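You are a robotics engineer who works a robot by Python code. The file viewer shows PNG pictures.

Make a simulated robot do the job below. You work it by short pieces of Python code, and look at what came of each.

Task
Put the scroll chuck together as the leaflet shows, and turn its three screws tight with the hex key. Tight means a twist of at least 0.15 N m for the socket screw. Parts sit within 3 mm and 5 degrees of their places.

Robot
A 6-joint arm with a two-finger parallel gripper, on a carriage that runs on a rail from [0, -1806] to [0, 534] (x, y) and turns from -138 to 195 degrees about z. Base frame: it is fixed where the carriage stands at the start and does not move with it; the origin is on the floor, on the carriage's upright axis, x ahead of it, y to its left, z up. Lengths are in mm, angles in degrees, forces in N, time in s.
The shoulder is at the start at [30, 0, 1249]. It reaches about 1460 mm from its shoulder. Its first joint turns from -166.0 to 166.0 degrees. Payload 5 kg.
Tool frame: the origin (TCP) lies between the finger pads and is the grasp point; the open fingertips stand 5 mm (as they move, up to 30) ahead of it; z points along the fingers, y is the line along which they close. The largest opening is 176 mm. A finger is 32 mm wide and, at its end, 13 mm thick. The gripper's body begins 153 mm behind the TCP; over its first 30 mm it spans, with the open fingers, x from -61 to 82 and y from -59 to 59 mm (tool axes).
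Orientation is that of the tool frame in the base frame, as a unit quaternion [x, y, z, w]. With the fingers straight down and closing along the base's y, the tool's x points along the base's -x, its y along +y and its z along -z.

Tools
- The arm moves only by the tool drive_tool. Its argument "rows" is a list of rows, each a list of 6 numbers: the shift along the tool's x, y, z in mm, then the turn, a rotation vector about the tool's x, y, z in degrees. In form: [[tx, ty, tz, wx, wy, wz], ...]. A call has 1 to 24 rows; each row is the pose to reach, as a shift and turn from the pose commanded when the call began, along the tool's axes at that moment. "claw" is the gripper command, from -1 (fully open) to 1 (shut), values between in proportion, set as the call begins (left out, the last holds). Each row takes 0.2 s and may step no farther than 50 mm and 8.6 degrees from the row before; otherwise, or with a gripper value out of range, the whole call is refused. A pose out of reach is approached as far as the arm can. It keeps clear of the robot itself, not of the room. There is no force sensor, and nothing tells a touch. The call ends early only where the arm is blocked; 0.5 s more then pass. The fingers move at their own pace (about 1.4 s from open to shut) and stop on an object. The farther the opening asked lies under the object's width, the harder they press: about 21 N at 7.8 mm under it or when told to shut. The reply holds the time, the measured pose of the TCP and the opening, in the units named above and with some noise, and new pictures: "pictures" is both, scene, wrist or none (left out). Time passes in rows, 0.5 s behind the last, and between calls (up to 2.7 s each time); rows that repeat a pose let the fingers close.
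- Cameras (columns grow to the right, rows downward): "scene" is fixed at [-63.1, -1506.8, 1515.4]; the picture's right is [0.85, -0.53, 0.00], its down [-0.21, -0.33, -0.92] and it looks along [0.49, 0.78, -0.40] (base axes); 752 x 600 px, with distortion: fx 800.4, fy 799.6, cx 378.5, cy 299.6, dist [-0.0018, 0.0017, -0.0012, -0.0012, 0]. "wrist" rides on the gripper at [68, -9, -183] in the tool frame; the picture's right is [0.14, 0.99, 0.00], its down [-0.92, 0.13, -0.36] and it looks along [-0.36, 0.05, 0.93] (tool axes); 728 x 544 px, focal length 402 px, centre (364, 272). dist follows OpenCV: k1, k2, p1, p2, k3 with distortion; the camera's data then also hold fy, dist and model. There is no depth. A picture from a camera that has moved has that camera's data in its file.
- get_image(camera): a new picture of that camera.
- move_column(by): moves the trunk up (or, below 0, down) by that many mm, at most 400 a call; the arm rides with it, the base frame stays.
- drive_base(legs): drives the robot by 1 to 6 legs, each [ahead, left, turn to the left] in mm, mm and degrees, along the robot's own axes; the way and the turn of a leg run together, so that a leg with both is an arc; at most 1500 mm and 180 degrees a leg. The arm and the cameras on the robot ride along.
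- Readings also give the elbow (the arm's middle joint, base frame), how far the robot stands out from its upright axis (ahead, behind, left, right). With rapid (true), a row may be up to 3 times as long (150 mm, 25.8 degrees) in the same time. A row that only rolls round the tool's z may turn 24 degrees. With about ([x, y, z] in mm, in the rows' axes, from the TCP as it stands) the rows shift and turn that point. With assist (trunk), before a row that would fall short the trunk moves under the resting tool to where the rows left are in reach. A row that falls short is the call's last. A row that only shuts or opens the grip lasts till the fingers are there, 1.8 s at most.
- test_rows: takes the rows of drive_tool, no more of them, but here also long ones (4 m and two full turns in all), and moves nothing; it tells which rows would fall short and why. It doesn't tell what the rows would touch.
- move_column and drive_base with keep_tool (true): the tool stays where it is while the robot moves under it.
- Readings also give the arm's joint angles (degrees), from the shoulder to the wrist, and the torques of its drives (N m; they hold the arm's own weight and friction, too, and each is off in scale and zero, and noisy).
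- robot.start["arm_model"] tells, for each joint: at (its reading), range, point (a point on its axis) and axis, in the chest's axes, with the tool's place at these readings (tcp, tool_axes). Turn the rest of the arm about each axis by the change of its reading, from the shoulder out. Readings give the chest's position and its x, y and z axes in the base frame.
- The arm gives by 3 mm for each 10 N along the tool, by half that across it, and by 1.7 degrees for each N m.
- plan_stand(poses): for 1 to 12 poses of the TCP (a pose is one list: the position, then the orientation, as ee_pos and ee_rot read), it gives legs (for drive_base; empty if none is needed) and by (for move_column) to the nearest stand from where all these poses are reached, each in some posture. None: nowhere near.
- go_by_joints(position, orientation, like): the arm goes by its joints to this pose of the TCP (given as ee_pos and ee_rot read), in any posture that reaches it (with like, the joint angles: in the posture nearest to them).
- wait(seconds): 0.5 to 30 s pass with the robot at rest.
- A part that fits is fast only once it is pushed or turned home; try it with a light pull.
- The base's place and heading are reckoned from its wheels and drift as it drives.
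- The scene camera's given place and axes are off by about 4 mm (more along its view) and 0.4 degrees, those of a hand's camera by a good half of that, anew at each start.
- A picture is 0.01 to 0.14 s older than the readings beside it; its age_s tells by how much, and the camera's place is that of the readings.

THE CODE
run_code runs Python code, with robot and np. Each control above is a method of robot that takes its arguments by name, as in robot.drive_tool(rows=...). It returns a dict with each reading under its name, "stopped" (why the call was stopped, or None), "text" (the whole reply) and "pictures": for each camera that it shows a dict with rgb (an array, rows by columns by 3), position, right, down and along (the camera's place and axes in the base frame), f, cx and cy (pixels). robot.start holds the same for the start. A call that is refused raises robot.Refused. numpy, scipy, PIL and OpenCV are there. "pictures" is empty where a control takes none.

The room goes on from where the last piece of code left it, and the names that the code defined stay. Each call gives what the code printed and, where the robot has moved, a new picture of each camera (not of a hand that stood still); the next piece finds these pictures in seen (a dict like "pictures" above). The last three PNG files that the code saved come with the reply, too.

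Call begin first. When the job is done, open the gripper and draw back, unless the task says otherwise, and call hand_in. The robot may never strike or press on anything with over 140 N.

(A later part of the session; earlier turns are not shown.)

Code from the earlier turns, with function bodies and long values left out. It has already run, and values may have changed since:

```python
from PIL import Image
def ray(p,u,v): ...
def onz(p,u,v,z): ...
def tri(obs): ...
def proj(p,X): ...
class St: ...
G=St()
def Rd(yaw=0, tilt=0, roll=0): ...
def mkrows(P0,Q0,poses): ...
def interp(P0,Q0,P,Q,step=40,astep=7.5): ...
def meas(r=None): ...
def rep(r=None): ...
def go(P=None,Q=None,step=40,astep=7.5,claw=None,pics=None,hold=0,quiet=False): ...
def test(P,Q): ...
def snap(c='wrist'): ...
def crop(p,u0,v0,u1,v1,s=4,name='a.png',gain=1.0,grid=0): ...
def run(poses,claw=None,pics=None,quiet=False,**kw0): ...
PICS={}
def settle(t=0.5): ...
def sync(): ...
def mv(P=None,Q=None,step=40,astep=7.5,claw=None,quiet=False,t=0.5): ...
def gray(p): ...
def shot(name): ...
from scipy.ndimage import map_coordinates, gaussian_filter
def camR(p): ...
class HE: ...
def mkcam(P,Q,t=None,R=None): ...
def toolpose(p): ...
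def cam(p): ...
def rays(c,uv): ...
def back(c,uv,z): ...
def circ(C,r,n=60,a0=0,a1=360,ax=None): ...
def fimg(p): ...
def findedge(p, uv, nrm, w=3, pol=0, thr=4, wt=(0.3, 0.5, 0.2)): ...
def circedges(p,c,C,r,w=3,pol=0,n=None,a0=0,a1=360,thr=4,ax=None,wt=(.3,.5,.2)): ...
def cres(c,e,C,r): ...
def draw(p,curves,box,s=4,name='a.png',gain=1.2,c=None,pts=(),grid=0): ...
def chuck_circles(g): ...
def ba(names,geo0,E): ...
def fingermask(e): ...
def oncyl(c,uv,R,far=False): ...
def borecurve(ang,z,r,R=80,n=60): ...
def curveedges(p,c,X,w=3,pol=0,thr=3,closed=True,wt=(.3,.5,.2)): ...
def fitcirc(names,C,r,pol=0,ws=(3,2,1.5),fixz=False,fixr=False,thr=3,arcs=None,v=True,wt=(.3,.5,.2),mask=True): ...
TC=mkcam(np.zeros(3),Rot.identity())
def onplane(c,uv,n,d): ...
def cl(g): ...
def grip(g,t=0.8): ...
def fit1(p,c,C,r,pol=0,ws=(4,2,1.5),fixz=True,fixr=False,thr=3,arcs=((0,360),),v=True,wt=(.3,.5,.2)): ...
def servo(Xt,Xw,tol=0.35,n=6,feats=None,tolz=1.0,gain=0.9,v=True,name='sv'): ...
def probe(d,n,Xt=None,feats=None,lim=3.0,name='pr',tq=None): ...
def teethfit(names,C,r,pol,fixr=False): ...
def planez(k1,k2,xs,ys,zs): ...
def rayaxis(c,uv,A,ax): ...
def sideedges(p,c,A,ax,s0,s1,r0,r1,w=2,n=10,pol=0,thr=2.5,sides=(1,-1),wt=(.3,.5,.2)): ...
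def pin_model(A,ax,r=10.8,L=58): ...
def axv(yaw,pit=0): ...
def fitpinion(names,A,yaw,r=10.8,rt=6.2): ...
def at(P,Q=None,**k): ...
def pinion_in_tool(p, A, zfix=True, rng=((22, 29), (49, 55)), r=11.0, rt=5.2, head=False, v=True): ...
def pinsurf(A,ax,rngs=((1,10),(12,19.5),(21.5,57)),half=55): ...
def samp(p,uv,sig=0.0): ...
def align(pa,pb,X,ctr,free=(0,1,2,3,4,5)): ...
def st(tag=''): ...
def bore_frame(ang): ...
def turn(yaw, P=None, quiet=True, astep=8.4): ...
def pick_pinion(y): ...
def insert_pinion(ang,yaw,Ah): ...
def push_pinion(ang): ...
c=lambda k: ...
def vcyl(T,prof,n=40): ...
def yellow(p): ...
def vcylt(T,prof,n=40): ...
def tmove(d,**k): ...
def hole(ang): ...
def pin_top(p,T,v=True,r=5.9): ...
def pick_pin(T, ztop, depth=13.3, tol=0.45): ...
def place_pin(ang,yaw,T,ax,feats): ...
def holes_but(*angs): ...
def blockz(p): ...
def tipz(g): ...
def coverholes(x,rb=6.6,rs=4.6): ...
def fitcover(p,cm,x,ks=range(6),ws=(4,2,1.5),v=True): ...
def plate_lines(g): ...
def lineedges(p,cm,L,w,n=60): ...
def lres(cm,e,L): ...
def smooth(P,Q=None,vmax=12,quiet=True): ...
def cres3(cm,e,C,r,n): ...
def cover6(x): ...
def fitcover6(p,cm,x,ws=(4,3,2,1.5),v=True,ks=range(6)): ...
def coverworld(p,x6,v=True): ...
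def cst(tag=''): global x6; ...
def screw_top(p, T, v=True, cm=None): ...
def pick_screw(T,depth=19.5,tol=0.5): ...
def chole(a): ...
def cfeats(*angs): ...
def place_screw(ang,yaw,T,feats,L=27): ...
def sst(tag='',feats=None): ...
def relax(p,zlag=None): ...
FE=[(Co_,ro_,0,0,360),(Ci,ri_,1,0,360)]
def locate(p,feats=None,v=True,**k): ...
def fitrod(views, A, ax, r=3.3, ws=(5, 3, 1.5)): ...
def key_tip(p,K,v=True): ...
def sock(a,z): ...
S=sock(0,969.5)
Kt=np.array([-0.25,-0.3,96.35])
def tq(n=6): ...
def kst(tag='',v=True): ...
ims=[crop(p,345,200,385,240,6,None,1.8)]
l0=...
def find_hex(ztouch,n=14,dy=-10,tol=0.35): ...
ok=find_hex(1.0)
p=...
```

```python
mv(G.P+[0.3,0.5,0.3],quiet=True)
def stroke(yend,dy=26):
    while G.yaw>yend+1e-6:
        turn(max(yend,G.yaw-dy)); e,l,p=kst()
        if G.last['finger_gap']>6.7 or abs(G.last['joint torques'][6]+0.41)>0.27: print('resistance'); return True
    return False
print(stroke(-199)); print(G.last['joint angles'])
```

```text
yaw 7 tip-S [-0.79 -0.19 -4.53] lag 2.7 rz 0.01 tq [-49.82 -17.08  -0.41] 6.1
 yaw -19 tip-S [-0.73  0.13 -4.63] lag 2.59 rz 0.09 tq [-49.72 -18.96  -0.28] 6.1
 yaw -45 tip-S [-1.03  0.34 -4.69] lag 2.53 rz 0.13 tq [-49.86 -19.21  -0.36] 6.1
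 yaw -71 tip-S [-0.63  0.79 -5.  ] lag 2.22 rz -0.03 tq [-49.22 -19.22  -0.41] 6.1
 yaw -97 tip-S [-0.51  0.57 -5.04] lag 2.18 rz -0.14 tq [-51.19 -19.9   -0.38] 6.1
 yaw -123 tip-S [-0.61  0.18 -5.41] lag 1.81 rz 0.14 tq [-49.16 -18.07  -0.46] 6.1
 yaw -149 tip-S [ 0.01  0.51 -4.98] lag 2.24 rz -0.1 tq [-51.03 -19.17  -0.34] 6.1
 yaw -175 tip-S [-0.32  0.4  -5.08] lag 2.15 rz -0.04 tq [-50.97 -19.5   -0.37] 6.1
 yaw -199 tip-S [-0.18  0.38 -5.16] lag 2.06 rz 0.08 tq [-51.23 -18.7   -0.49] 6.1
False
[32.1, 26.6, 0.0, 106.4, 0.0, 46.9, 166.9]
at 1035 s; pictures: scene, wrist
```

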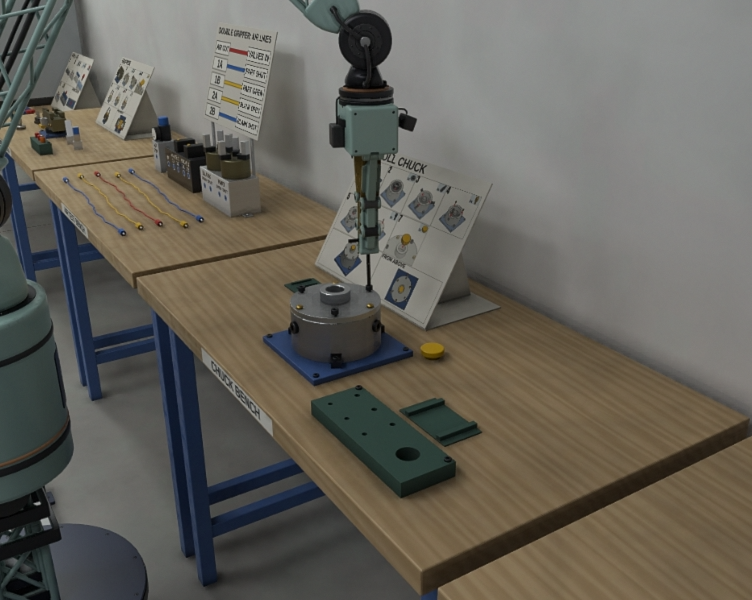

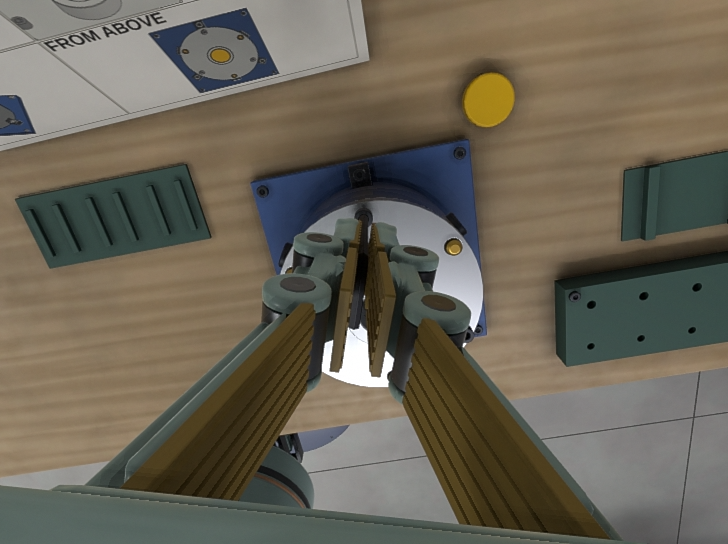

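```python
def engage(ztop,nmax=26,dy=-7):
    # ztop: height of the head's top, as tip-S
    servo(Kt,S+[0,0,ztop+1.0],tol=0.4,tolz=0.9,n=8,gain=0.75,feats=FE,v=False)
    e,l0,p=kst('above'); l0=min(l0,1.0); n=0
    for i in range(60):
        if l0 is None: break
        mv(G.P+[0,0,-1.0],quiet=True); e,l,p=kst(v=False)
        if l>l0+1.2: break
    while True:
        e,l,p=kst('e%d'%n)
        if e[2]<ztop-4.3: return True
        n+=1
        if n>nmax: return False
        if l>l0+1.2:
            if e[2]>ztop-0.9 and np.hypot(*e[:2])>0.35:
                mv(G.P+np.r_[np.clip(-e[:2]*0.7,-.6,.6),0],quiet=True)
            turn(G.yaw+dy); e,l,p=kst(v=False)
        for j in range(7):
            if l>l0+1.2: break
            mv(G.P+[0,0,-1.0],quiet=True); e,l,p=kst(v=False)
def rewind(ztop,ymax=136):
    e,l,p=kst(v=False)
    mv(G.P+[0,0,l-0.8+ztop-e[2]+2.5],step=3,quiet=True)
    y=G.yaw+5
    while y+60<=ymax: y+=60
    turn(y)
zt=-5.16+5.5
rewind(zt); ok=engage(zt); print(ok)
if ok:
    mv(G.P+[0,0,-0.5],quiet=True); tight=stroke(-199); print(tight)
```

```text
above yaw 106 tip-S [0.09 0.   1.31] lag 0.3 rz 0.07 tq [-53.89 -22.01  -0.48] 6.1
e0 yaw 106 tip-S [ 0.07  0.04 -0.97] lag 2.02 rz 0.07 tq [-51.8  -20.51  -0.37] 6.1
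e1 yaw 99 tip-S [-0.04 -0.26 -0.92] lag 2.07 rz 0.2 tq [-48.99 -19.71  -0.35] 6.1
e2 yaw 92 tip-S [-0.05 -0.23 -0.97] lag 2.02 rz -0.14 tq [-49.5  -19.43  -0.41] 6.1
e3 yaw 85 tip-S [ 0.05 -0.19 -0.94] lag 2.05 rz 0.01 tq [-50.02 -18.33  -0.48] 6.1
e4 yaw 78 tip-S [ 0.09 -0.21 -0.8 ] lag 2.19 rz 0.11 tq [-51.2  -19.74  -0.55] 6.1
e5 yaw 71 tip-S [ 0.15 -0.1  -1.02] lag 1.97 rz 0.0 tq [-51.54 -20.64  -0.51] 6.1
e6 yaw 64 tip-S [ 0.57 -0.91 -0.82] lag 2.16 rz 0.11 tq [-50.96 -20.36  -0.38] 6.1
e7 yaw 57 tip-S [ 0.53 -0.96 -0.92] lag 2.07 rz -0.05 tq [-51.7  -20.13  -0.41] 6.1
e8 yaw 50 tip-S [ 0.49 -1.02 -0.83] lag 2.16 rz 0.0 tq [-50.77 -21.16  -0.35] 6.1
e9 yaw 43 tip-S [ 0.5  -1.26 -0.72] lag 2.27 rz -0.0 tq [-52.31 -20.74  -0.29] 6.1
e10 yaw 36 tip-S [ 0.46 -1.08 -0.78] lag 2.21 rz 0.02 tq [-50.94 -19.97  -0.42] 6.1
e11 yaw 29 tip-S [ 0.41 -1.11 -0.7 ] lag 2.28 rz 0.08 tq [-51.32 -19.61  -0.24] 6.1
e12 yaw 22 tip-S [ 0.31 -1.16 -0.77] lag 2.22 rz 0.13 tq [-51.61 -19.36  -0.35] 6.1
e13 yaw 15 tip-S [ 0.25 -1.26 -0.66] lag 2.33 rz 0.19 tq [-50.58 -20.04  -0.39] 6.1
e14 yaw 8 tip-S [ 0.18 -1.33 -0.72] lag 2.27 rz 0.05 tq [-51.14 -19.93  -0.48] 6.1
e15 yaw 1 tip-S [-0.19 -1.14 -0.69] lag 2.3 rz 0.06 tq [-49.54 -20.07  -0.26] 6.1
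e16 yaw -6 tip-S [-0.22 -1.15 -0.62] lag 2.36 rz 0.07 tq [-51.73 -20.17  -0.41] 6.1
e17 yaw -13 tip-S [-0.31 -1.13 -0.73] lag 2.26 rz 0.08 tq [-51.35 -20.29  -0.36] 6.1
e18 yaw -20 tip-S [ 0.19 -1.05 -0.81] lag 2.18 rz 0.08 tq [-50.52 -20.53  -0.36] 6.1
e19 yaw -27 tip-S [ 0.08 -1.07 -0.77] lag 2.22 rz 0.12 tq [-50.82 -19.78  -0.53] 6.1
e20 yaw -34 tip-S [-0.01 -1.11 -0.82] lag 2.17 rz 0.21 tq [-51.32 -20.22  -0.47] 6.1
e21 yaw -41 tip-S [-0.13 -1.21 -0.88] lag 2.11 rz -0.2 tq [-51.24 -20.58  -0.41] 6.1
e22 yaw -48 tip-S [-0.24 -1.3  -0.85] lag 2.13 rz 0.27 tq [-51.2  -20.27  -0.27] 6.1
e23 yaw -55 tip-S [-0.57 -1.28 -0.92] lag 2.07 rz -0.14 tq [-48.3  -19.11  -0.4 ] 6.1
e24 yaw -62 tip-S [-0.24 -0.61 -1.07] lag 1.92 rz -0.05 tq [-51.05 -19.5   -0.4 ] 6.1
e25 yaw -69 tip-S [-0.15 -0.27 -1.07] lag 1.92 rz 0.08 tq [-51.41 -19.08  -0.39] 6.1
e26 yaw -76 tip-S [-0.22 -0.23 -1.08] lag 1.91 rz 0.19 tq [-51.52 -19.94  -0.44] 6.1
False
at 1078 s; pictures: scene, wrist
```

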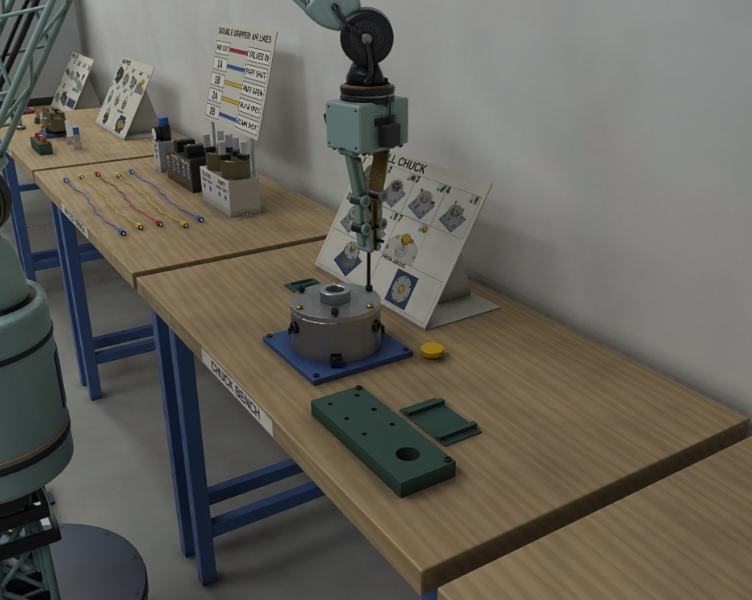

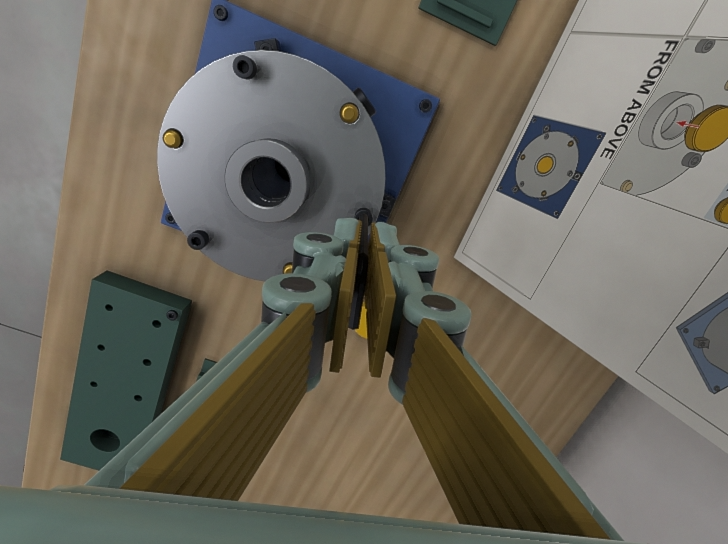

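```python
def avgshot(name,n=5):
    ps=[shot(name) for i in range(n)]; p=ps[-1]; p['avg']=np.mean([q['rgb'].astype(float) for q in ps],0); PICS[name]=p; return p
def topview(p,C,half=8,s=25,gain=2.0,ref=None):
    g=np.arange(-half,half,1/s); X=np.stack(list(np.meshgrid(C[0]+g,C[1]-g))+[np.full((len(g),len(g)),C[2])],-1)
    uv=proj(cam(p),X); im=p.get('avg',p['rgb'].astype(float)).mean(-1)
    V=map_coordinates(im,[uv[...,1],uv[...,0]],order=3); hi=ref or np.percentile(V[np.hypot(*np.meshgrid(g,g))<6],99)*1.1
    return (255*np.clip(V/hi,0,1)**(1/1.3)).astype(np.uint8)
mv(G.P+[0,0,30],step=5,quiet=True)
ims=[]
for ang,yaw in((0,0),(120,120),(240,-120)):
    h=sock(ang,969); Q=Rd(yaw); P=h-Q.apply([HE.t[0],HE.t[1],0])
    turn(yaw,[P[0],P[1],1100]); at([P[0],P[1],990],step=20,quiet=True)
    p=avgshot('so%d'%ang); locate(p,FE)
    ims.append(topview(p,h))
    at([P[0],P[1],1100],step=30,quiet=True)
Image.fromarray(np.hstack(ims)).save('a.png')
```

```text
loc [ 696.55 -366.81  990.02] d [ 0.44 -0.29 -0.53  0.06  0.13 -0.05] sd [0.06 0.13 0.17] n 1 [33, 15, 14] mad 0.08 vs cmd [-2.33 -0.29  0.72] [ 0.13 -0.    0.08]
loc [ 484.12 -260.96  989.  ] d [-0.38  0.24  0.11 -0.02 -0.02 -0.07] sd [0.1  0.07 0.19] n 1 [31, 4, 40] mad 0.05 vs cmd [-1.58 -0.43 -0.3 ] [-0.09 -0.15 -0.08]
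loc [ 498.33 -500.15  989.59] d [-0.27 -0.21 -0.69  0.21 -0.02 -0.06] sd [0.11 0.08 0.17] n 1 [23, 10, 40] mad 0.07 vs cmd [-2.16 -2.    0.29] [ 0.31 -0.01  0.1 ]
at 1105 s; pictures: scene, wrist, a.png
```

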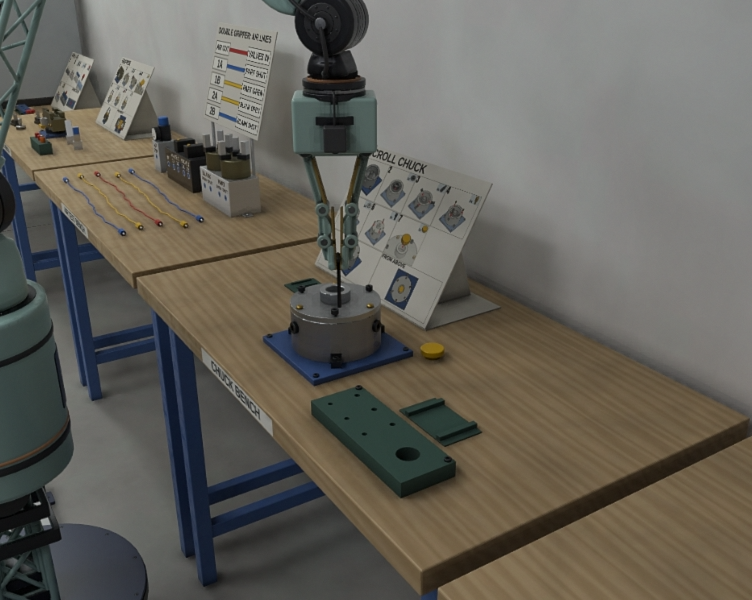

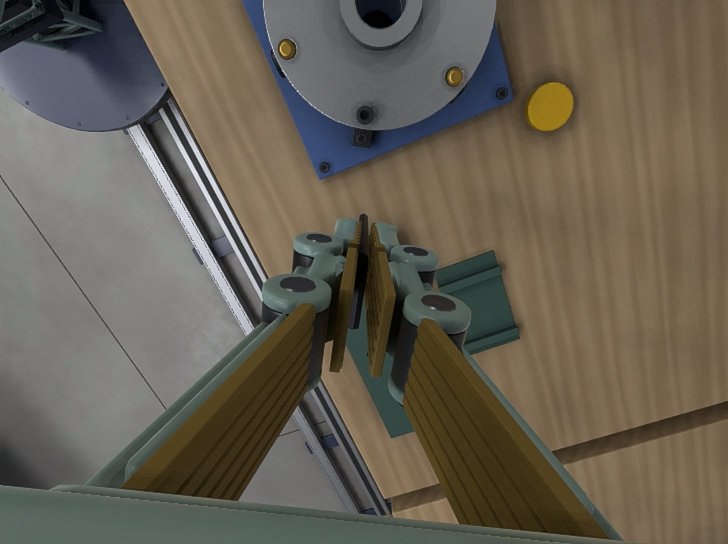

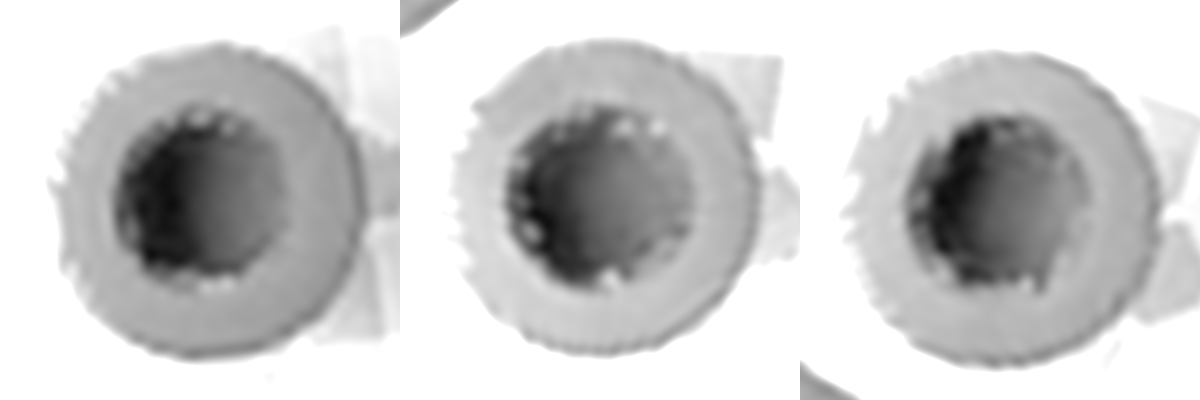

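```python
p=shot('kg3'); key_tip(p,Kt); key_tip(PICS['kg2'],Kt)
Image.fromarray(np.hstack([draw(PICS[k],[circ(Kt,3.3)],(340,200,390,340),5,None,gain=1.7,c=TC) for k in('kg2','kg3')])).save('a.png')
import matplotlib; matplotlib.use('Agg'); import matplotlib.pyplot as plt
def hexphase(p,C,ax=None):
    C=np.array(C,float); cm=cam(p)
    C,r=fit1(p,cm,C,6.4,pol=1,ws=(2,1.5),v=False)
    im=p.get('avg',p['rgb'].astype(float)).mean(-1); a=np.arange(0,360,3.); out=[]
    for r in(2.6,3.0,3.3,3.6):
        uv=proj(cm,circ(C,r,120)); V=map_coordinates(im,[uv[:,1],uv[:,0]],order=3); V=np.log(V+8); V=V-gaussian_filter(V,10,mode='wrap')
        z=np.mean(V*np.exp(6j*np.radians(a))); out.append((r,round(abs(z),3),round((np.degrees(np.angle(-z))/6)%60)))
        if ax is not None: ax.plot(a,V,label=str(r))
    print(C,out)
fig,axs=plt.subplots(3,1,figsize=(10,7))
for ang,ax in zip((0,120,240),axs): hexphase(PICS['so%d'%ang],sock(ang,969),ax); ax.set_xticks(range(0,361,30)); ax.grid()
axs[0].legend(); fig.savefig('b.png',dpi=80); plt.close(fig)
```

```text
key tip [ 0.32 -0.07 96.35] 7 10
key tip [-0.35 -0.56 96.35] 7 10
Traceback (most recent call last):
  File "code106", line 4, in <module>
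    import matplotlib; matplotlib.use('Agg'); import matplotlib.pyplot as plt
    ^^^^^^^^^^^^^^^^^
ModuleNotFoundError: No module named 'matplotlib'
at 1105 s; pictures: a.png
```

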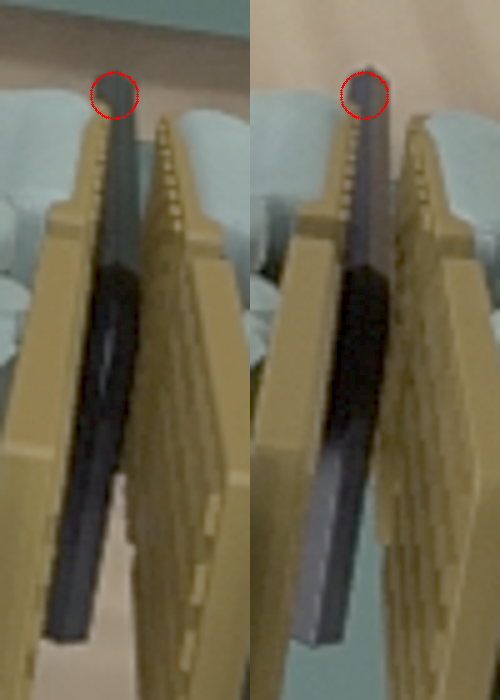

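```python
p=avgshot('kg4') if 'avgshot' in globals() else shot('kg4')
K=key_tip(p,[0.3,-0.1,96.35]); K=key_tip(p,K)
print(G.last['text'])
```

```text
key tip [ 0.32 -0.07 96.35] 7 10
key tip [ 0.32 -0.07 96.35] 7 10
clock: 1105.3
ee_pos: [499.5, -499.5, 1099.4]
ee_rot: [0.865, 0.501, 0.0, -0.001]
finger_gap: 6.1
joint angles: [46.9, 23.1, 0.0, 106.9, 0.1, 50.1, 73.0]
joint torques: [-1.06, -50.68, 2.27, -21.42, 0.36, 0.06, -0.51]
elbow: [230.8, -214.5, 1699.6]
trunk travel left (down, up): [-86.0, 264.0]
robot x, y, heading: [-2.1, -0.5, -0.3]
stands out: [570.0, 247.0, 764.0, 2036.0]
chest position: [0.2, 0.8, 1119.9]
chest axes: [[1.0, 0.0, 0.0], [0.0, 1.0, 0.0], [0.0, 0.0, 1.0]]
at 1105 s; pictures: none, as the robot has not moved
```

```python
Kt=np.array([0.32,-0.07,96.35])
S=sock(0,969.5)
turn(106,[S[0],S[1],1100]); 
at([S[0],S[1],S[2]+96.35+6],step=12,quiet=True)
servo(Kt,S+[0,0,2.0],tol=0.3,tolz=0.9,n=8,gain=0.75,feats=FE,v=True)
for i in range(9):
    e,l,p=kst(i)
    if l>2.6: break
    d=np.r_[np.clip(-e[:2]*0.6,-.4,.4),-1.0]
    mv(G.P+d,quiet=True)
p=shot('e1'); u,v=proj(cam(p),S)
crop(p,u-70,v-70,u+70,v+50,6,'a.png',gain=1.5)
```

```text
servo 0 err [-0.18  0.88 -3.72] rerr [ 0.31 -0.02 -0.21] cmd [ 631.61 -375.07 1071.15]
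servo 1 err [-0.08  0.84 -1.08] rerr [ 0.32 -0.02 -0.19] cmd [ 631.48 -374.41 1068.36]
servo 2 err [ 0.27 -0.53 -0.53] rerr [ 0.41 -0.04 -0.21] cmd [ 631.42 -373.78 1067.55]
servo 3 err [-0.64 -0.24 -0.28] rerr [ 0.31  0.02 -0.19] cmd [ 631.62 -374.18 1067.55]
servo 4 err [ 0.02  0.69 -0.11] rerr [ 0.32 -0.02 -0.19] cmd [ 631.14 -374.36 1067.55]
servo 5 err [-0.63 -0.14 -0.04] rerr [ 0.36  0.01 -0.21] cmd [ 631.16 -373.84 1067.55]
servo 6 err [ 0.28 -0.58 -0.03] rerr [ 0.36 -0.02 -0.22] cmd [ 630.68 -373.94 1067.55]
servo 7 err [0.85 0.32 0.18] rerr [ 0.39 -0.02 -0.21] cmd [ 630.89 -374.38 1067.55]
0 yaw 106 tip-S [-0.81 -0.28  1.91] lag 0.21 rz -0.21 tq [-53.54 -22.04  -0.41] 6.1
1 yaw 106 tip-S [-0.22  0.78  0.81] lag 0.11 rz -0.2 tq [-53.44 -21.89  -0.45] 6.1
2 yaw 106 tip-S [ 0.69  0.2  -0.36] lag -0.06 rz -0.2 tq [-53.85 -22.56  -0.38] 6.1
3 yaw 106 tip-S [-0.33  0.54 -1.47] lag -0.17 rz -0.19 tq [-53.45 -21.5   -0.5 ] 6.1
4 yaw 106 tip-S [ 0.03  0.01 -2.85] lag -0.55 rz -0.21 tq [-53.3  -22.21  -0.44] 6.1
5 yaw 106 tip-S [ 0.03  0.17 -2.85] lag 0.45 rz -0.21 tq [-54.19 -21.84  -0.48] 6.1
6 yaw 106 tip-S [-0.02  0.19 -3.93] lag 0.37 rz -0.19 tq [-53.76 -21.7   -0.34] 6.1
7 yaw 106 tip-S [-0.02  0.19 -4.92] lag 0.39 rz -0.23 tq [-53.56 -21.43  -0.34] 6.1
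8 yaw 106 tip-S [-0.   -0.3  -5.89] lag 0.41 rz -0.23 tq [-53.65 -21.69  -0.5 ] 6.1
at 1129 s; pictures: scene, wrist, a.png
```

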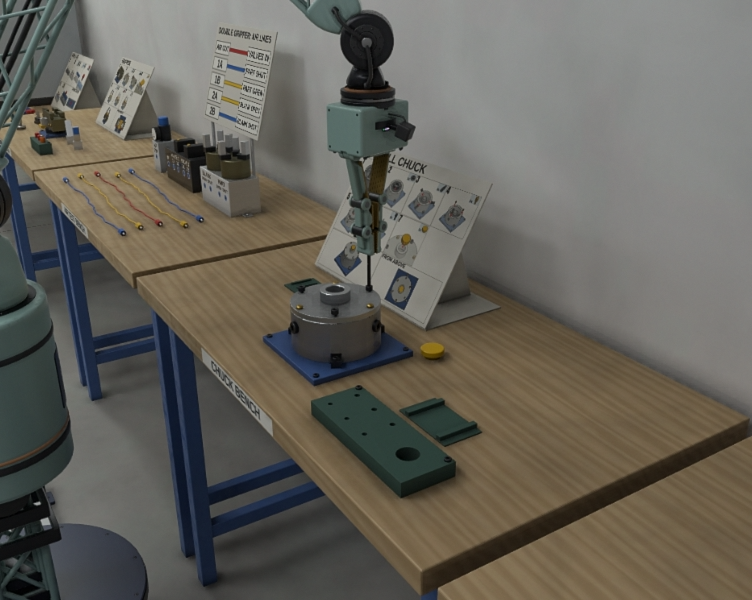

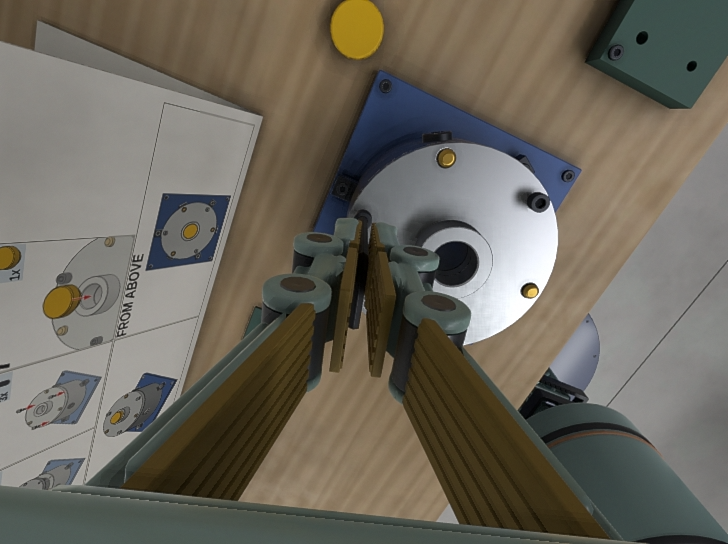

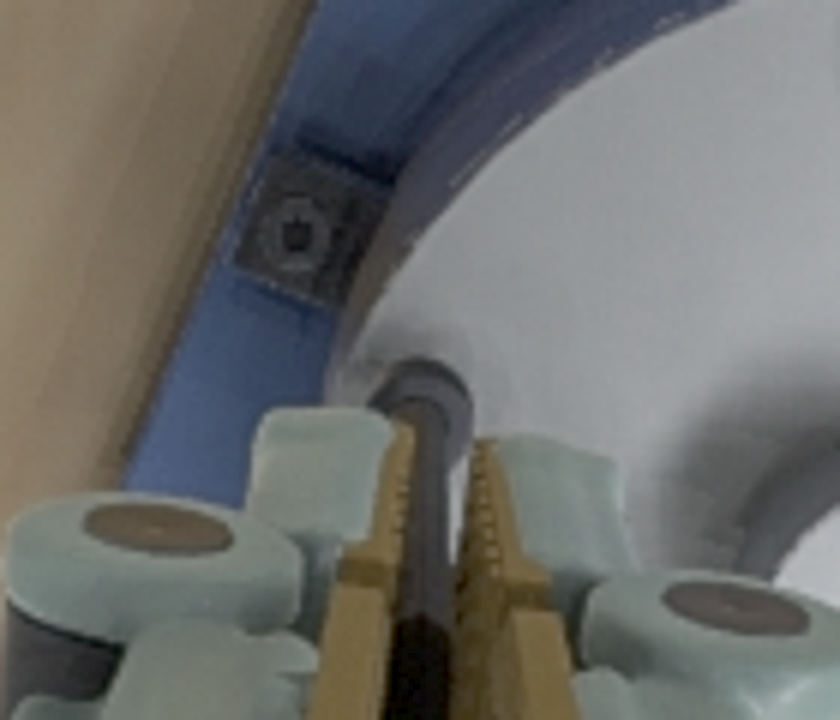

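```python
for i in range(4):
    mv(G.P+[0,0,-0.7],quiet=True); e,l,p=kst('d')
    if l>1.1: break
print(tq(6))
r=stroke(-199)
print(r)
```

```text
d yaw 106 tip-S [ 0.09 -0.89 -6.1 ] lag 1.9 rz -0.2 tq [-50.41 -19.66  -0.49] 6.1
[ -0.04 -50.08   2.12 -19.71   0.18  -0.05  -0.39]
 yaw 80 tip-S [-0.26 -1.51 -6.08] lag 1.92 rz 0.17 tq [-50.26 -20.01  -0.5 ] 6.1
 yaw 54 tip-S [-0.65 -1.54 -6.22] lag 1.78 rz 0.1 tq [-50.55 -19.02  -0.44] 6.1
 yaw 28 tip-S [-0.81 -0.7  -6.09] lag 1.91 rz 0.07 tq [-50.71 -20.3   -0.35] 6.1
 yaw 2 tip-S [-0.87 -0.06 -6.12] lag 1.88 rz -0.2 tq [-51.34 -21.04  -0.39] 6.1
 yaw -24 tip-S [-0.71  0.32 -6.25] lag 1.75 rz 0.01 tq [-51.73 -20.99  -0.51] 6.1
 yaw -50 tip-S [-0.32  0.59 -6.37] lag 1.63 rz -0.09 tq [-52.34 -20.51  -0.5 ] 6.1
 yaw -76 tip-S [-0.23  0.31 -6.57] lag 1.43 rz 0.14 tq [-53.72 -20.72  -0.45] 6.1
 yaw -102 tip-S [ 0.   -0.04 -6.56] lag 1.43 rz -0.07 tq [-53.15 -21.19  -0.26] 6.1
 yaw -128 tip-S [ 0.84 -0.21 -5.15] lag 2.84 rz 0.28 tq [-53.3  -21.38  -0.47] 6.1
 yaw -154 tip-S [ 1.05 -0.04 -6.38] lag 1.62 rz 0.2 tq [-53.3  -21.99  -0.45] 6.1
 yaw -180 tip-S [ 1.33 -0.28 -6.41] lag 1.59 rz 0.42 tq [-53.94 -22.55  -0.39] 6.1
 yaw -199 tip-S [ 1.19 -0.68 -6.69] lag 1.31 rz 0.13 tq [-53.72 -21.97  -0.42] 6.1
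False
at 1149 s; pictures: scene, wrist
```

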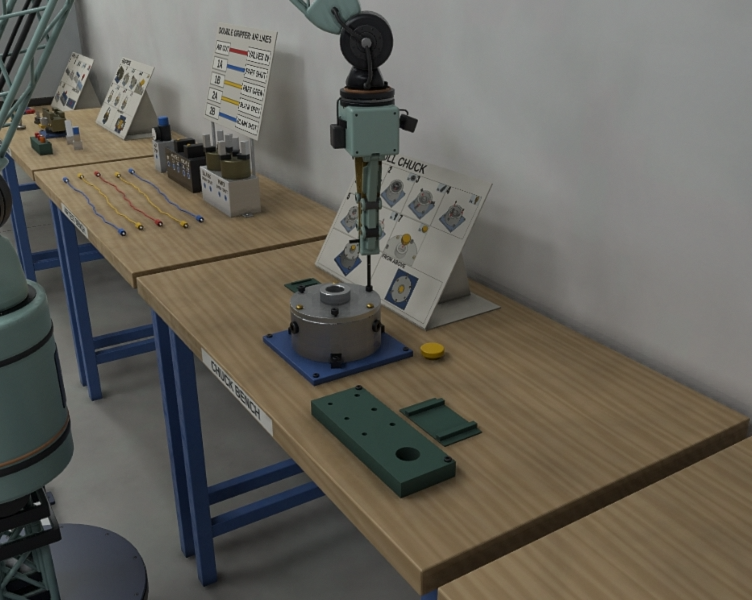

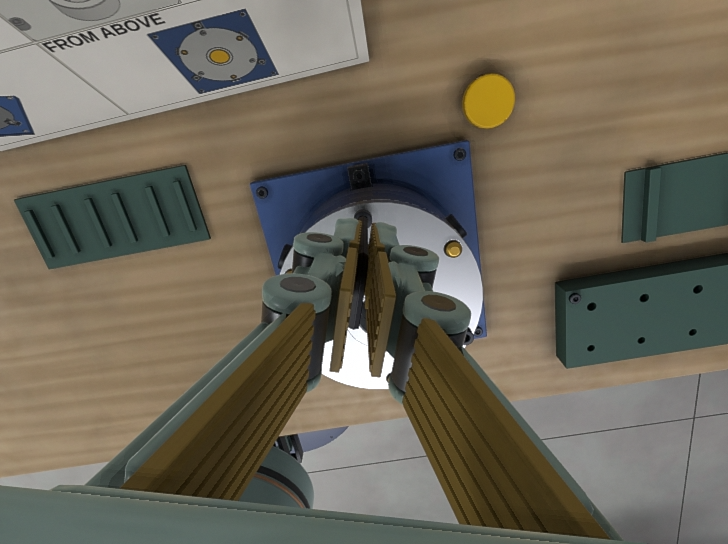

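```python
def out_and_measure(zup,ynew,a):
    global Kt
    e,l,p=kst(v=False)
    mv(G.P+[0,0,l-0.3+zup-e[2]],step=3,quiet=True)
    turn(ynew)
    e,l,p=kst('out')
    P0=G.P.copy()
    # move so that the bright cover lies behind the tip
    az=np.radians(a); tang=np.array([-np.sin(az),np.cos(az),0]); rad=np.array([np.cos(az),np.sin(az),0])
    mv(G.P-rad*20+[0,0,2],quiet=True)
    p=shot('kt'); K=key_tip(p,Kt,v=False); K=key_tip(p,K)
    mv(P0,quiet=True)
    return K
K=out_and_measure(3.0,105,0)
p=PICS['kt']; u,v=proj(TC,Kt); crop(p,u-30,v-20,u+30,v+40,12,'a.png',gain=1.3)
```

```text
out yaw 105 tip-S [-0.27 -0.53  2.27] lag -0.43 rz -0.38 tq [-53.2  -22.47  -0.23] 6.1
key tip [-0.76 -0.01 96.35] 7 10
at 1157 s; pictures: scene, wrist, a.png
```

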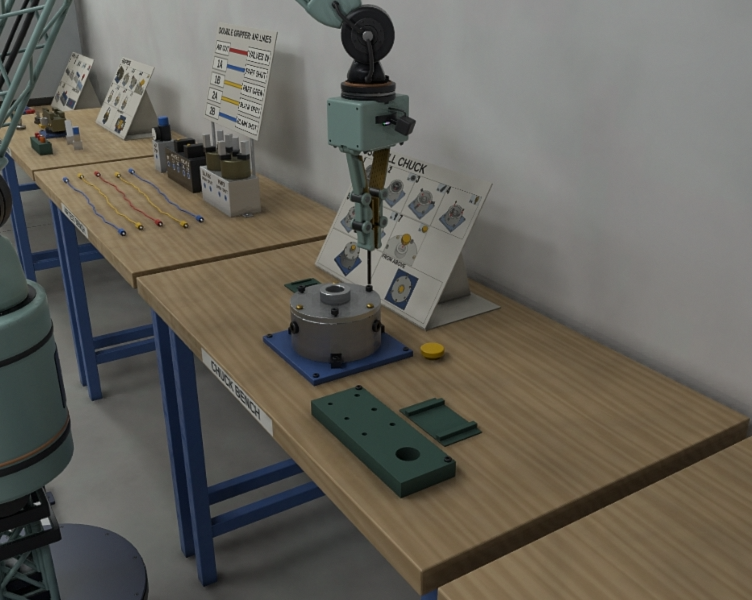

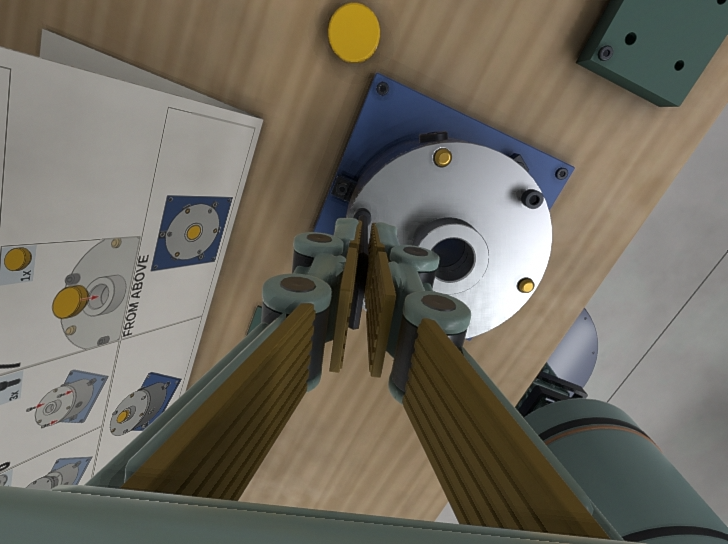

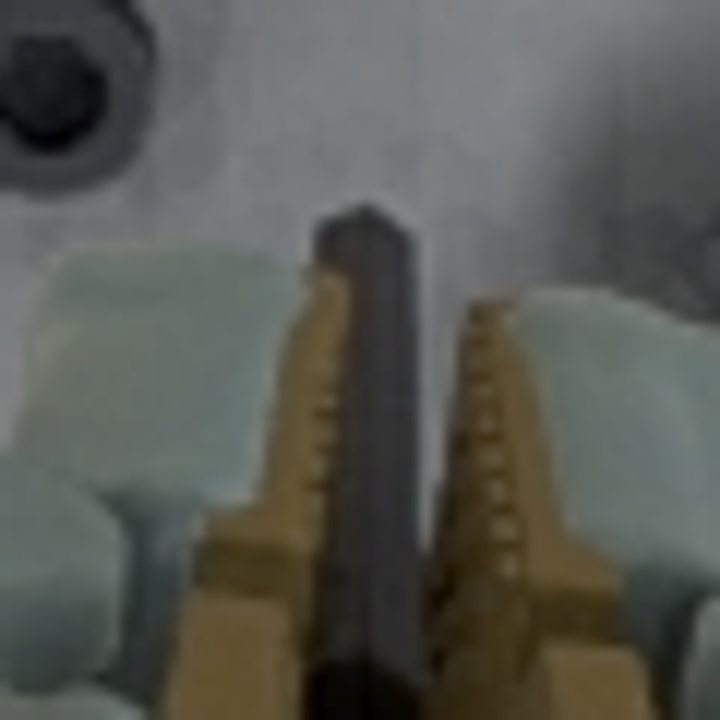

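```python
Kt=K.copy()
def insert(ztop,nmax=12):
    # ztop: head top as tip-S. Lowers with side corrections until the arm gives.
    servo(Kt,S+[0,0,ztop+2.0],tol=0.4,tolz=0.9,n=5,gain=0.6,feats=FE,v=False)
    ls=[]
    for i in range(nmax):
        e,l,p=kst('i%d'%i); ls.append(l)
        if l>1.5: break
        mv(G.P+np.r_[np.clip(-e[:2]*0.5,-.35,.35),-1.0],quiet=True)
    return e[2],l
print(insert(-1.3))
```

```text
i0 yaw 105 tip-S [-0.51  0.29  1.14] lag 0.24 rz 0.13 tq [-53.96 -21.44  -0.39] 6.1
i1 yaw 105 tip-S [ 0.41 -0.15  0.28] lag 0.38 rz 0.11 tq [-53.38 -22.57  -0.36] 6.1
i2 yaw 105 tip-S [ 0.26 -0.25 -1.07] lag 0.03 rz 0.1 tq [-53.44 -21.67  -0.32] 6.1
i3 yaw 105 tip-S [-0.56  0.39 -2.02] lag 0.08 rz 0.11 tq [-53.46 -21.57  -0.31] 6.1
i4 yaw 105 tip-S [-0.23  0.25 -3.2 ] lag -0.1 rz 0.1 tq [-53.29 -21.22  -0.27] 6.1
i5 yaw 105 tip-S [ 0.36  0.02 -3.5 ] lag 0.61 rz 0.1 tq [-53.6  -21.77  -0.44] 6.1
i6 yaw 105 tip-S [ 0.34 -0.   -3.52] lag 1.58 rz 0.1 tq [-53.79 -21.02  -0.49] 6.1
(np.float64(-3.524057538240868), np.float64(1.5793045423429248))
at 1166 s; pictures: scene, wrist
```

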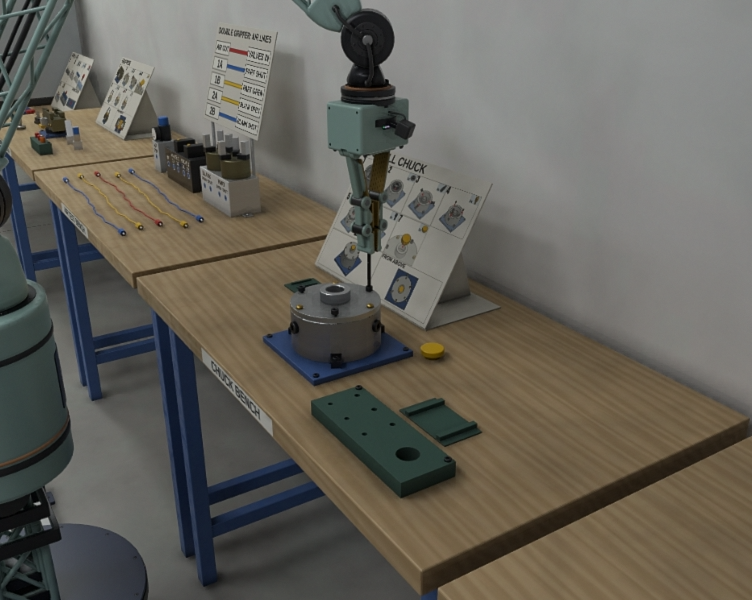

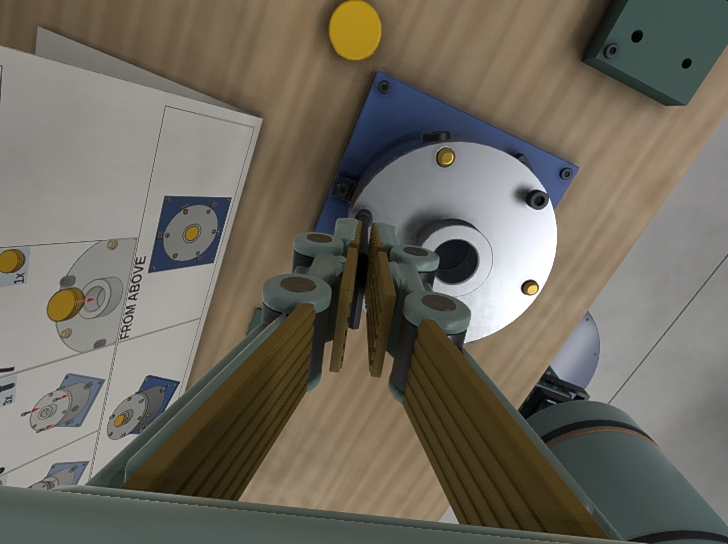

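```python
def wiggle_in(zin,y0,seq=(-3,3,-6,6,-9,9,-12,12,-16,16),lp=2.6):
    for d in (0,)+tuple(seq):
        if d: turn(y0+d)
        for j in range(6):
            e,l,p=kst('w%d'%d)
            if e[2]<zin and l>1.0: return True
            if l>lp: break
            mv(G.P+[0,0,-0.8],quiet=True)
    return False
print(wiggle_in(-6,105))
```

```text
w0 yaw 105 tip-S [ 0.39 -0.03 -3.43] lag 1.68 rz 0.09 tq [-53.79 -21.02  -0.49] 6.1
w0 yaw 105 tip-S [ 0.23 -0.29 -5.06] lag 0.84 rz 0.11 tq [-53.77 -21.72  -0.44] 6.1
w0 yaw 105 tip-S [ 0.15 -0.49 -6.26] lag 0.45 rz 0.1 tq [-53.79 -21.18  -0.42] 6.1
w0 yaw 105 tip-S [ 0.15 -0.14 -7.17] lag 0.33 rz 0.1 tq [-53.95 -20.78  -0.39] 6.1
w0 yaw 105 tip-S [ 0.18 -0.14 -7.12] lag 1.18 rz 0.11 tq [-53.84 -21.62  -0.35] 6.1
True
at 1170 s; pictures: scene, wrist
```

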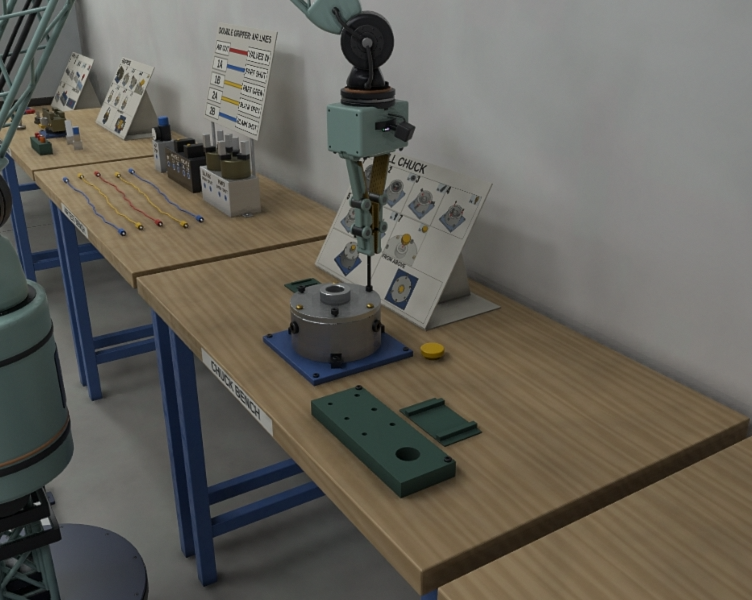

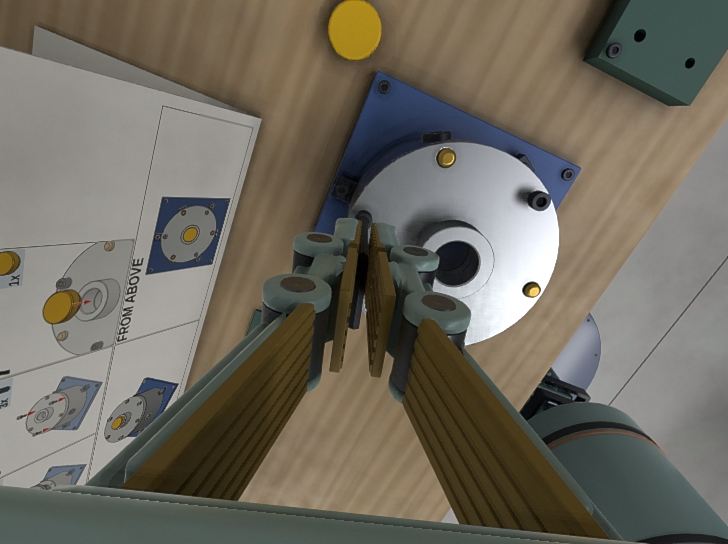

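```python
r=stroke(-199,dy=13)
print(r)
```

```text
yaw 92 tip-S [-0.07 -0.3  -7.27] lag 1.04 rz -0.15 tq [-52.   -20.01  -0.34] 6.1
 yaw 79 tip-S [ 0.08 -0.29 -7.15] lag 1.15 rz -0.12 tq [-51.25 -19.96  -0.42] 6.1
 yaw 66 tip-S [ 0.14 -0.29 -7.31] lag 1.0 rz -0.17 tq [-51.87 -20.68  -0.33] 6.1
 yaw 53 tip-S [ 0.1  -0.27 -7.2 ] lag 1.1 rz 0.13 tq [-51.29 -21.5   -0.29] 6.1
 yaw 40 tip-S [ 0.1  -0.3  -7.06] lag 1.24 rz 0.19 tq [-53.22 -21.09  -0.47] 6.1
 yaw 27 tip-S [ 0.1  -0.31 -7.15] lag 1.15 rz 0.26 tq [-52.94 -20.68  -0.31] 6.1
 yaw 14 tip-S [ 0.36 -0.46 -7.18] lag 1.13 rz 0.06 tq [-51.85 -18.83  -0.36] 6.1
 yaw 1 tip-S [ 0.2  -0.31 -7.14] lag 1.17 rz 0.12 tq [-54.1  -21.75  -0.43] 6.1
 yaw -12 tip-S [ 0.41 -0.37 -7.13] lag 1.18 rz 0.23 tq [-53.84 -22.32  -0.33] 6.1
 yaw -25 tip-S [ 0.96 -0.62 -7.26] lag 1.05 rz 0.13 tq [-51.67 -20.21  -0.42] 6.1
 yaw -38 tip-S [ 1.13 -0.84 -7.32] lag 0.99 rz 0.16 tq [-51.75 -21.32  -0.47] 6.1
 yaw -51 tip-S [ 0.95 -1.04 -7.39] lag 0.92 rz 0.18 tq [-53.3  -21.73  -0.3 ] 6.1
 yaw -64 tip-S [ 0.78 -1.18 -7.39] lag 0.92 rz 0.31 tq [-53.18 -21.65  -0.46] 6.1
 yaw -77 tip-S [ 0.51 -1.44 -7.68] lag 0.62 rz -0.02 tq [-53.83 -21.38  -0.4 ] 6.1
 yaw -90 tip-S [ 0.22 -1.33 -7.61] lag 0.7 rz 0.27 tq [-54.02 -22.13  -0.42] 6.1
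 yaw -103 tip-S [-0.02 -1.38 -7.66] lag 0.65 rz 0.28 tq [-53.58 -21.49  -0.48] 6.1
 yaw -116 tip-S [-0.45 -1.2  -7.85] lag 0.46 rz 0.28 tq [-54.11 -20.46  -0.48] 6.1
 yaw -129 tip-S [ 0.38 -1.39 -6.04] lag 2.26 rz 0.33 tq [-53.65 -21.51  -0.58] 6.1
 yaw -142 tip-S [ 0.11 -1.21 -6.82] lag 1.48 rz 0.31 tq [-53.98 -22.26  -0.41] 6.1
 yaw -155 tip-S [-0.29 -0.71 -7.69] lag 0.62 rz 0.21 tq [-53.76 -21.37  -0.51] 6.1
 yaw -168 tip-S [-0.42 -0.49 -7.72] lag 0.59 rz 0.34 tq [-53.66 -21.58  -0.4 ] 6.1
 yaw -181 tip-S [-0.2  -0.47 -7.66] lag 0.64 rz -0.07 tq [-54.   -22.88  -0.33] 6.1
 yaw -194 tip-S [-0.28 -0.25 -7.83] lag 0.47 rz 0.34 tq [-53.74 -21.19  -0.37] 6.1
 yaw -199 tip-S [-0.25 -0.19 -7.77] lag 0.53 rz 0.32 tq [-54.33 -21.85  -0.31] 6.1
False
at 1195 s; pictures: scene, wrist
```

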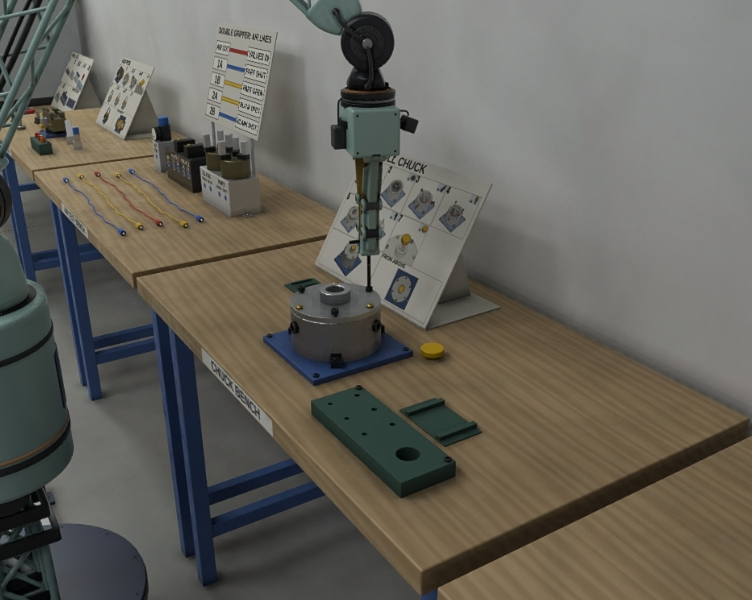

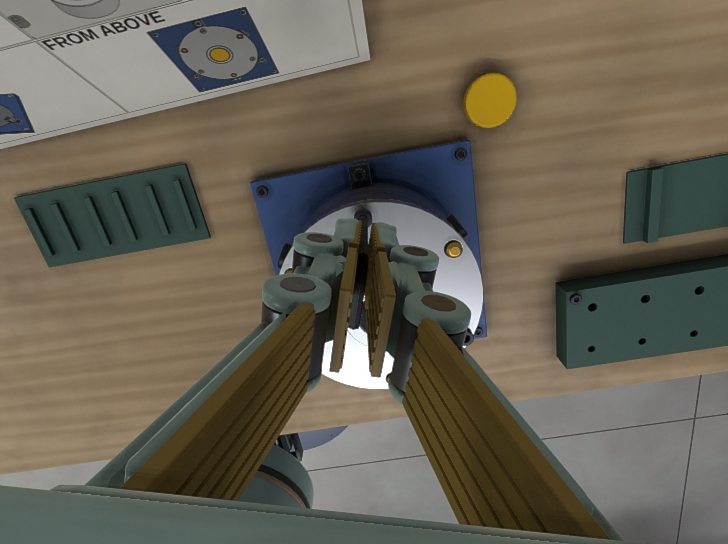

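```python
Kt=out_and_measure(1.5,105,0).copy()
print(insert(-2.7))
print(wiggle_in(-7,105))
```

```text
out yaw 105 tip-S [-0.14 -0.18  1.78] lag 0.58 rz 0.06 tq [-53.31 -21.14  -0.6 ] 6.1
key tip [-0.25 -0.04 96.35] 7 10
i0 yaw 105 tip-S [-0.3  -0.26 -0.04] lag 0.89 rz -0.04 tq [-54.39 -21.16  -0.43] 6.1
i1 yaw 105 tip-S [-0.33 -0.23 -1.14] lag 0.79 rz -0.04 tq [-54.01 -22.29  -0.51] 6.1
i2 yaw 105 tip-S [-0.44 -0.13 -2.74] lag 0.19 rz -0.04 tq [-53.1  -21.36  -0.54] 6.1
i3 yaw 105 tip-S [-0.3  -0.45 -3.78] lag 0.15 rz -0.06 tq [-54.19 -21.57  -0.4 ] 6.1
i4 yaw 105 tip-S [-0.36 -0.07 -4.98] lag -0.05 rz -0.04 tq [-53.56 -20.55  -0.28] 6.1
i5 yaw 105 tip-S [-0.36  0.01 -4.91] lag 1.02 rz -0.03 tq [-53.23 -21.74  -0.46] 6.1
i6 yaw 105 tip-S [-0.11 -0.26 -6.57] lag 0.36 rz -0.07 tq [-53.81 -20.63  -0.39] 6.1
i7 yaw 105 tip-S [-0.2   0.02 -7.64] lag 0.29 rz -0.06 tq [-53.7  -20.94  -0.4 ] 6.1
i8 yaw 105 tip-S [-0.22 -0.11 -8.23] lag 0.69 rz -0.04 tq [-53.75 -20.74  -0.41] 6.1
i9 yaw 105 tip-S [-0.19 -0.13 -8.24] lag 1.68 rz -0.05 tq [-51.42 -20.56  -0.41] 6.1
(np.float64(-8.244839404802292), np.float64(1.684045783639931))
w0 yaw 105 tip-S [-0.18 -0.12 -8.25] lag 1.68 rz -0.04 tq [-51.42 -20.56  -0.41] 6.1
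True
at 1214 s; pictures: scene, wrist
```

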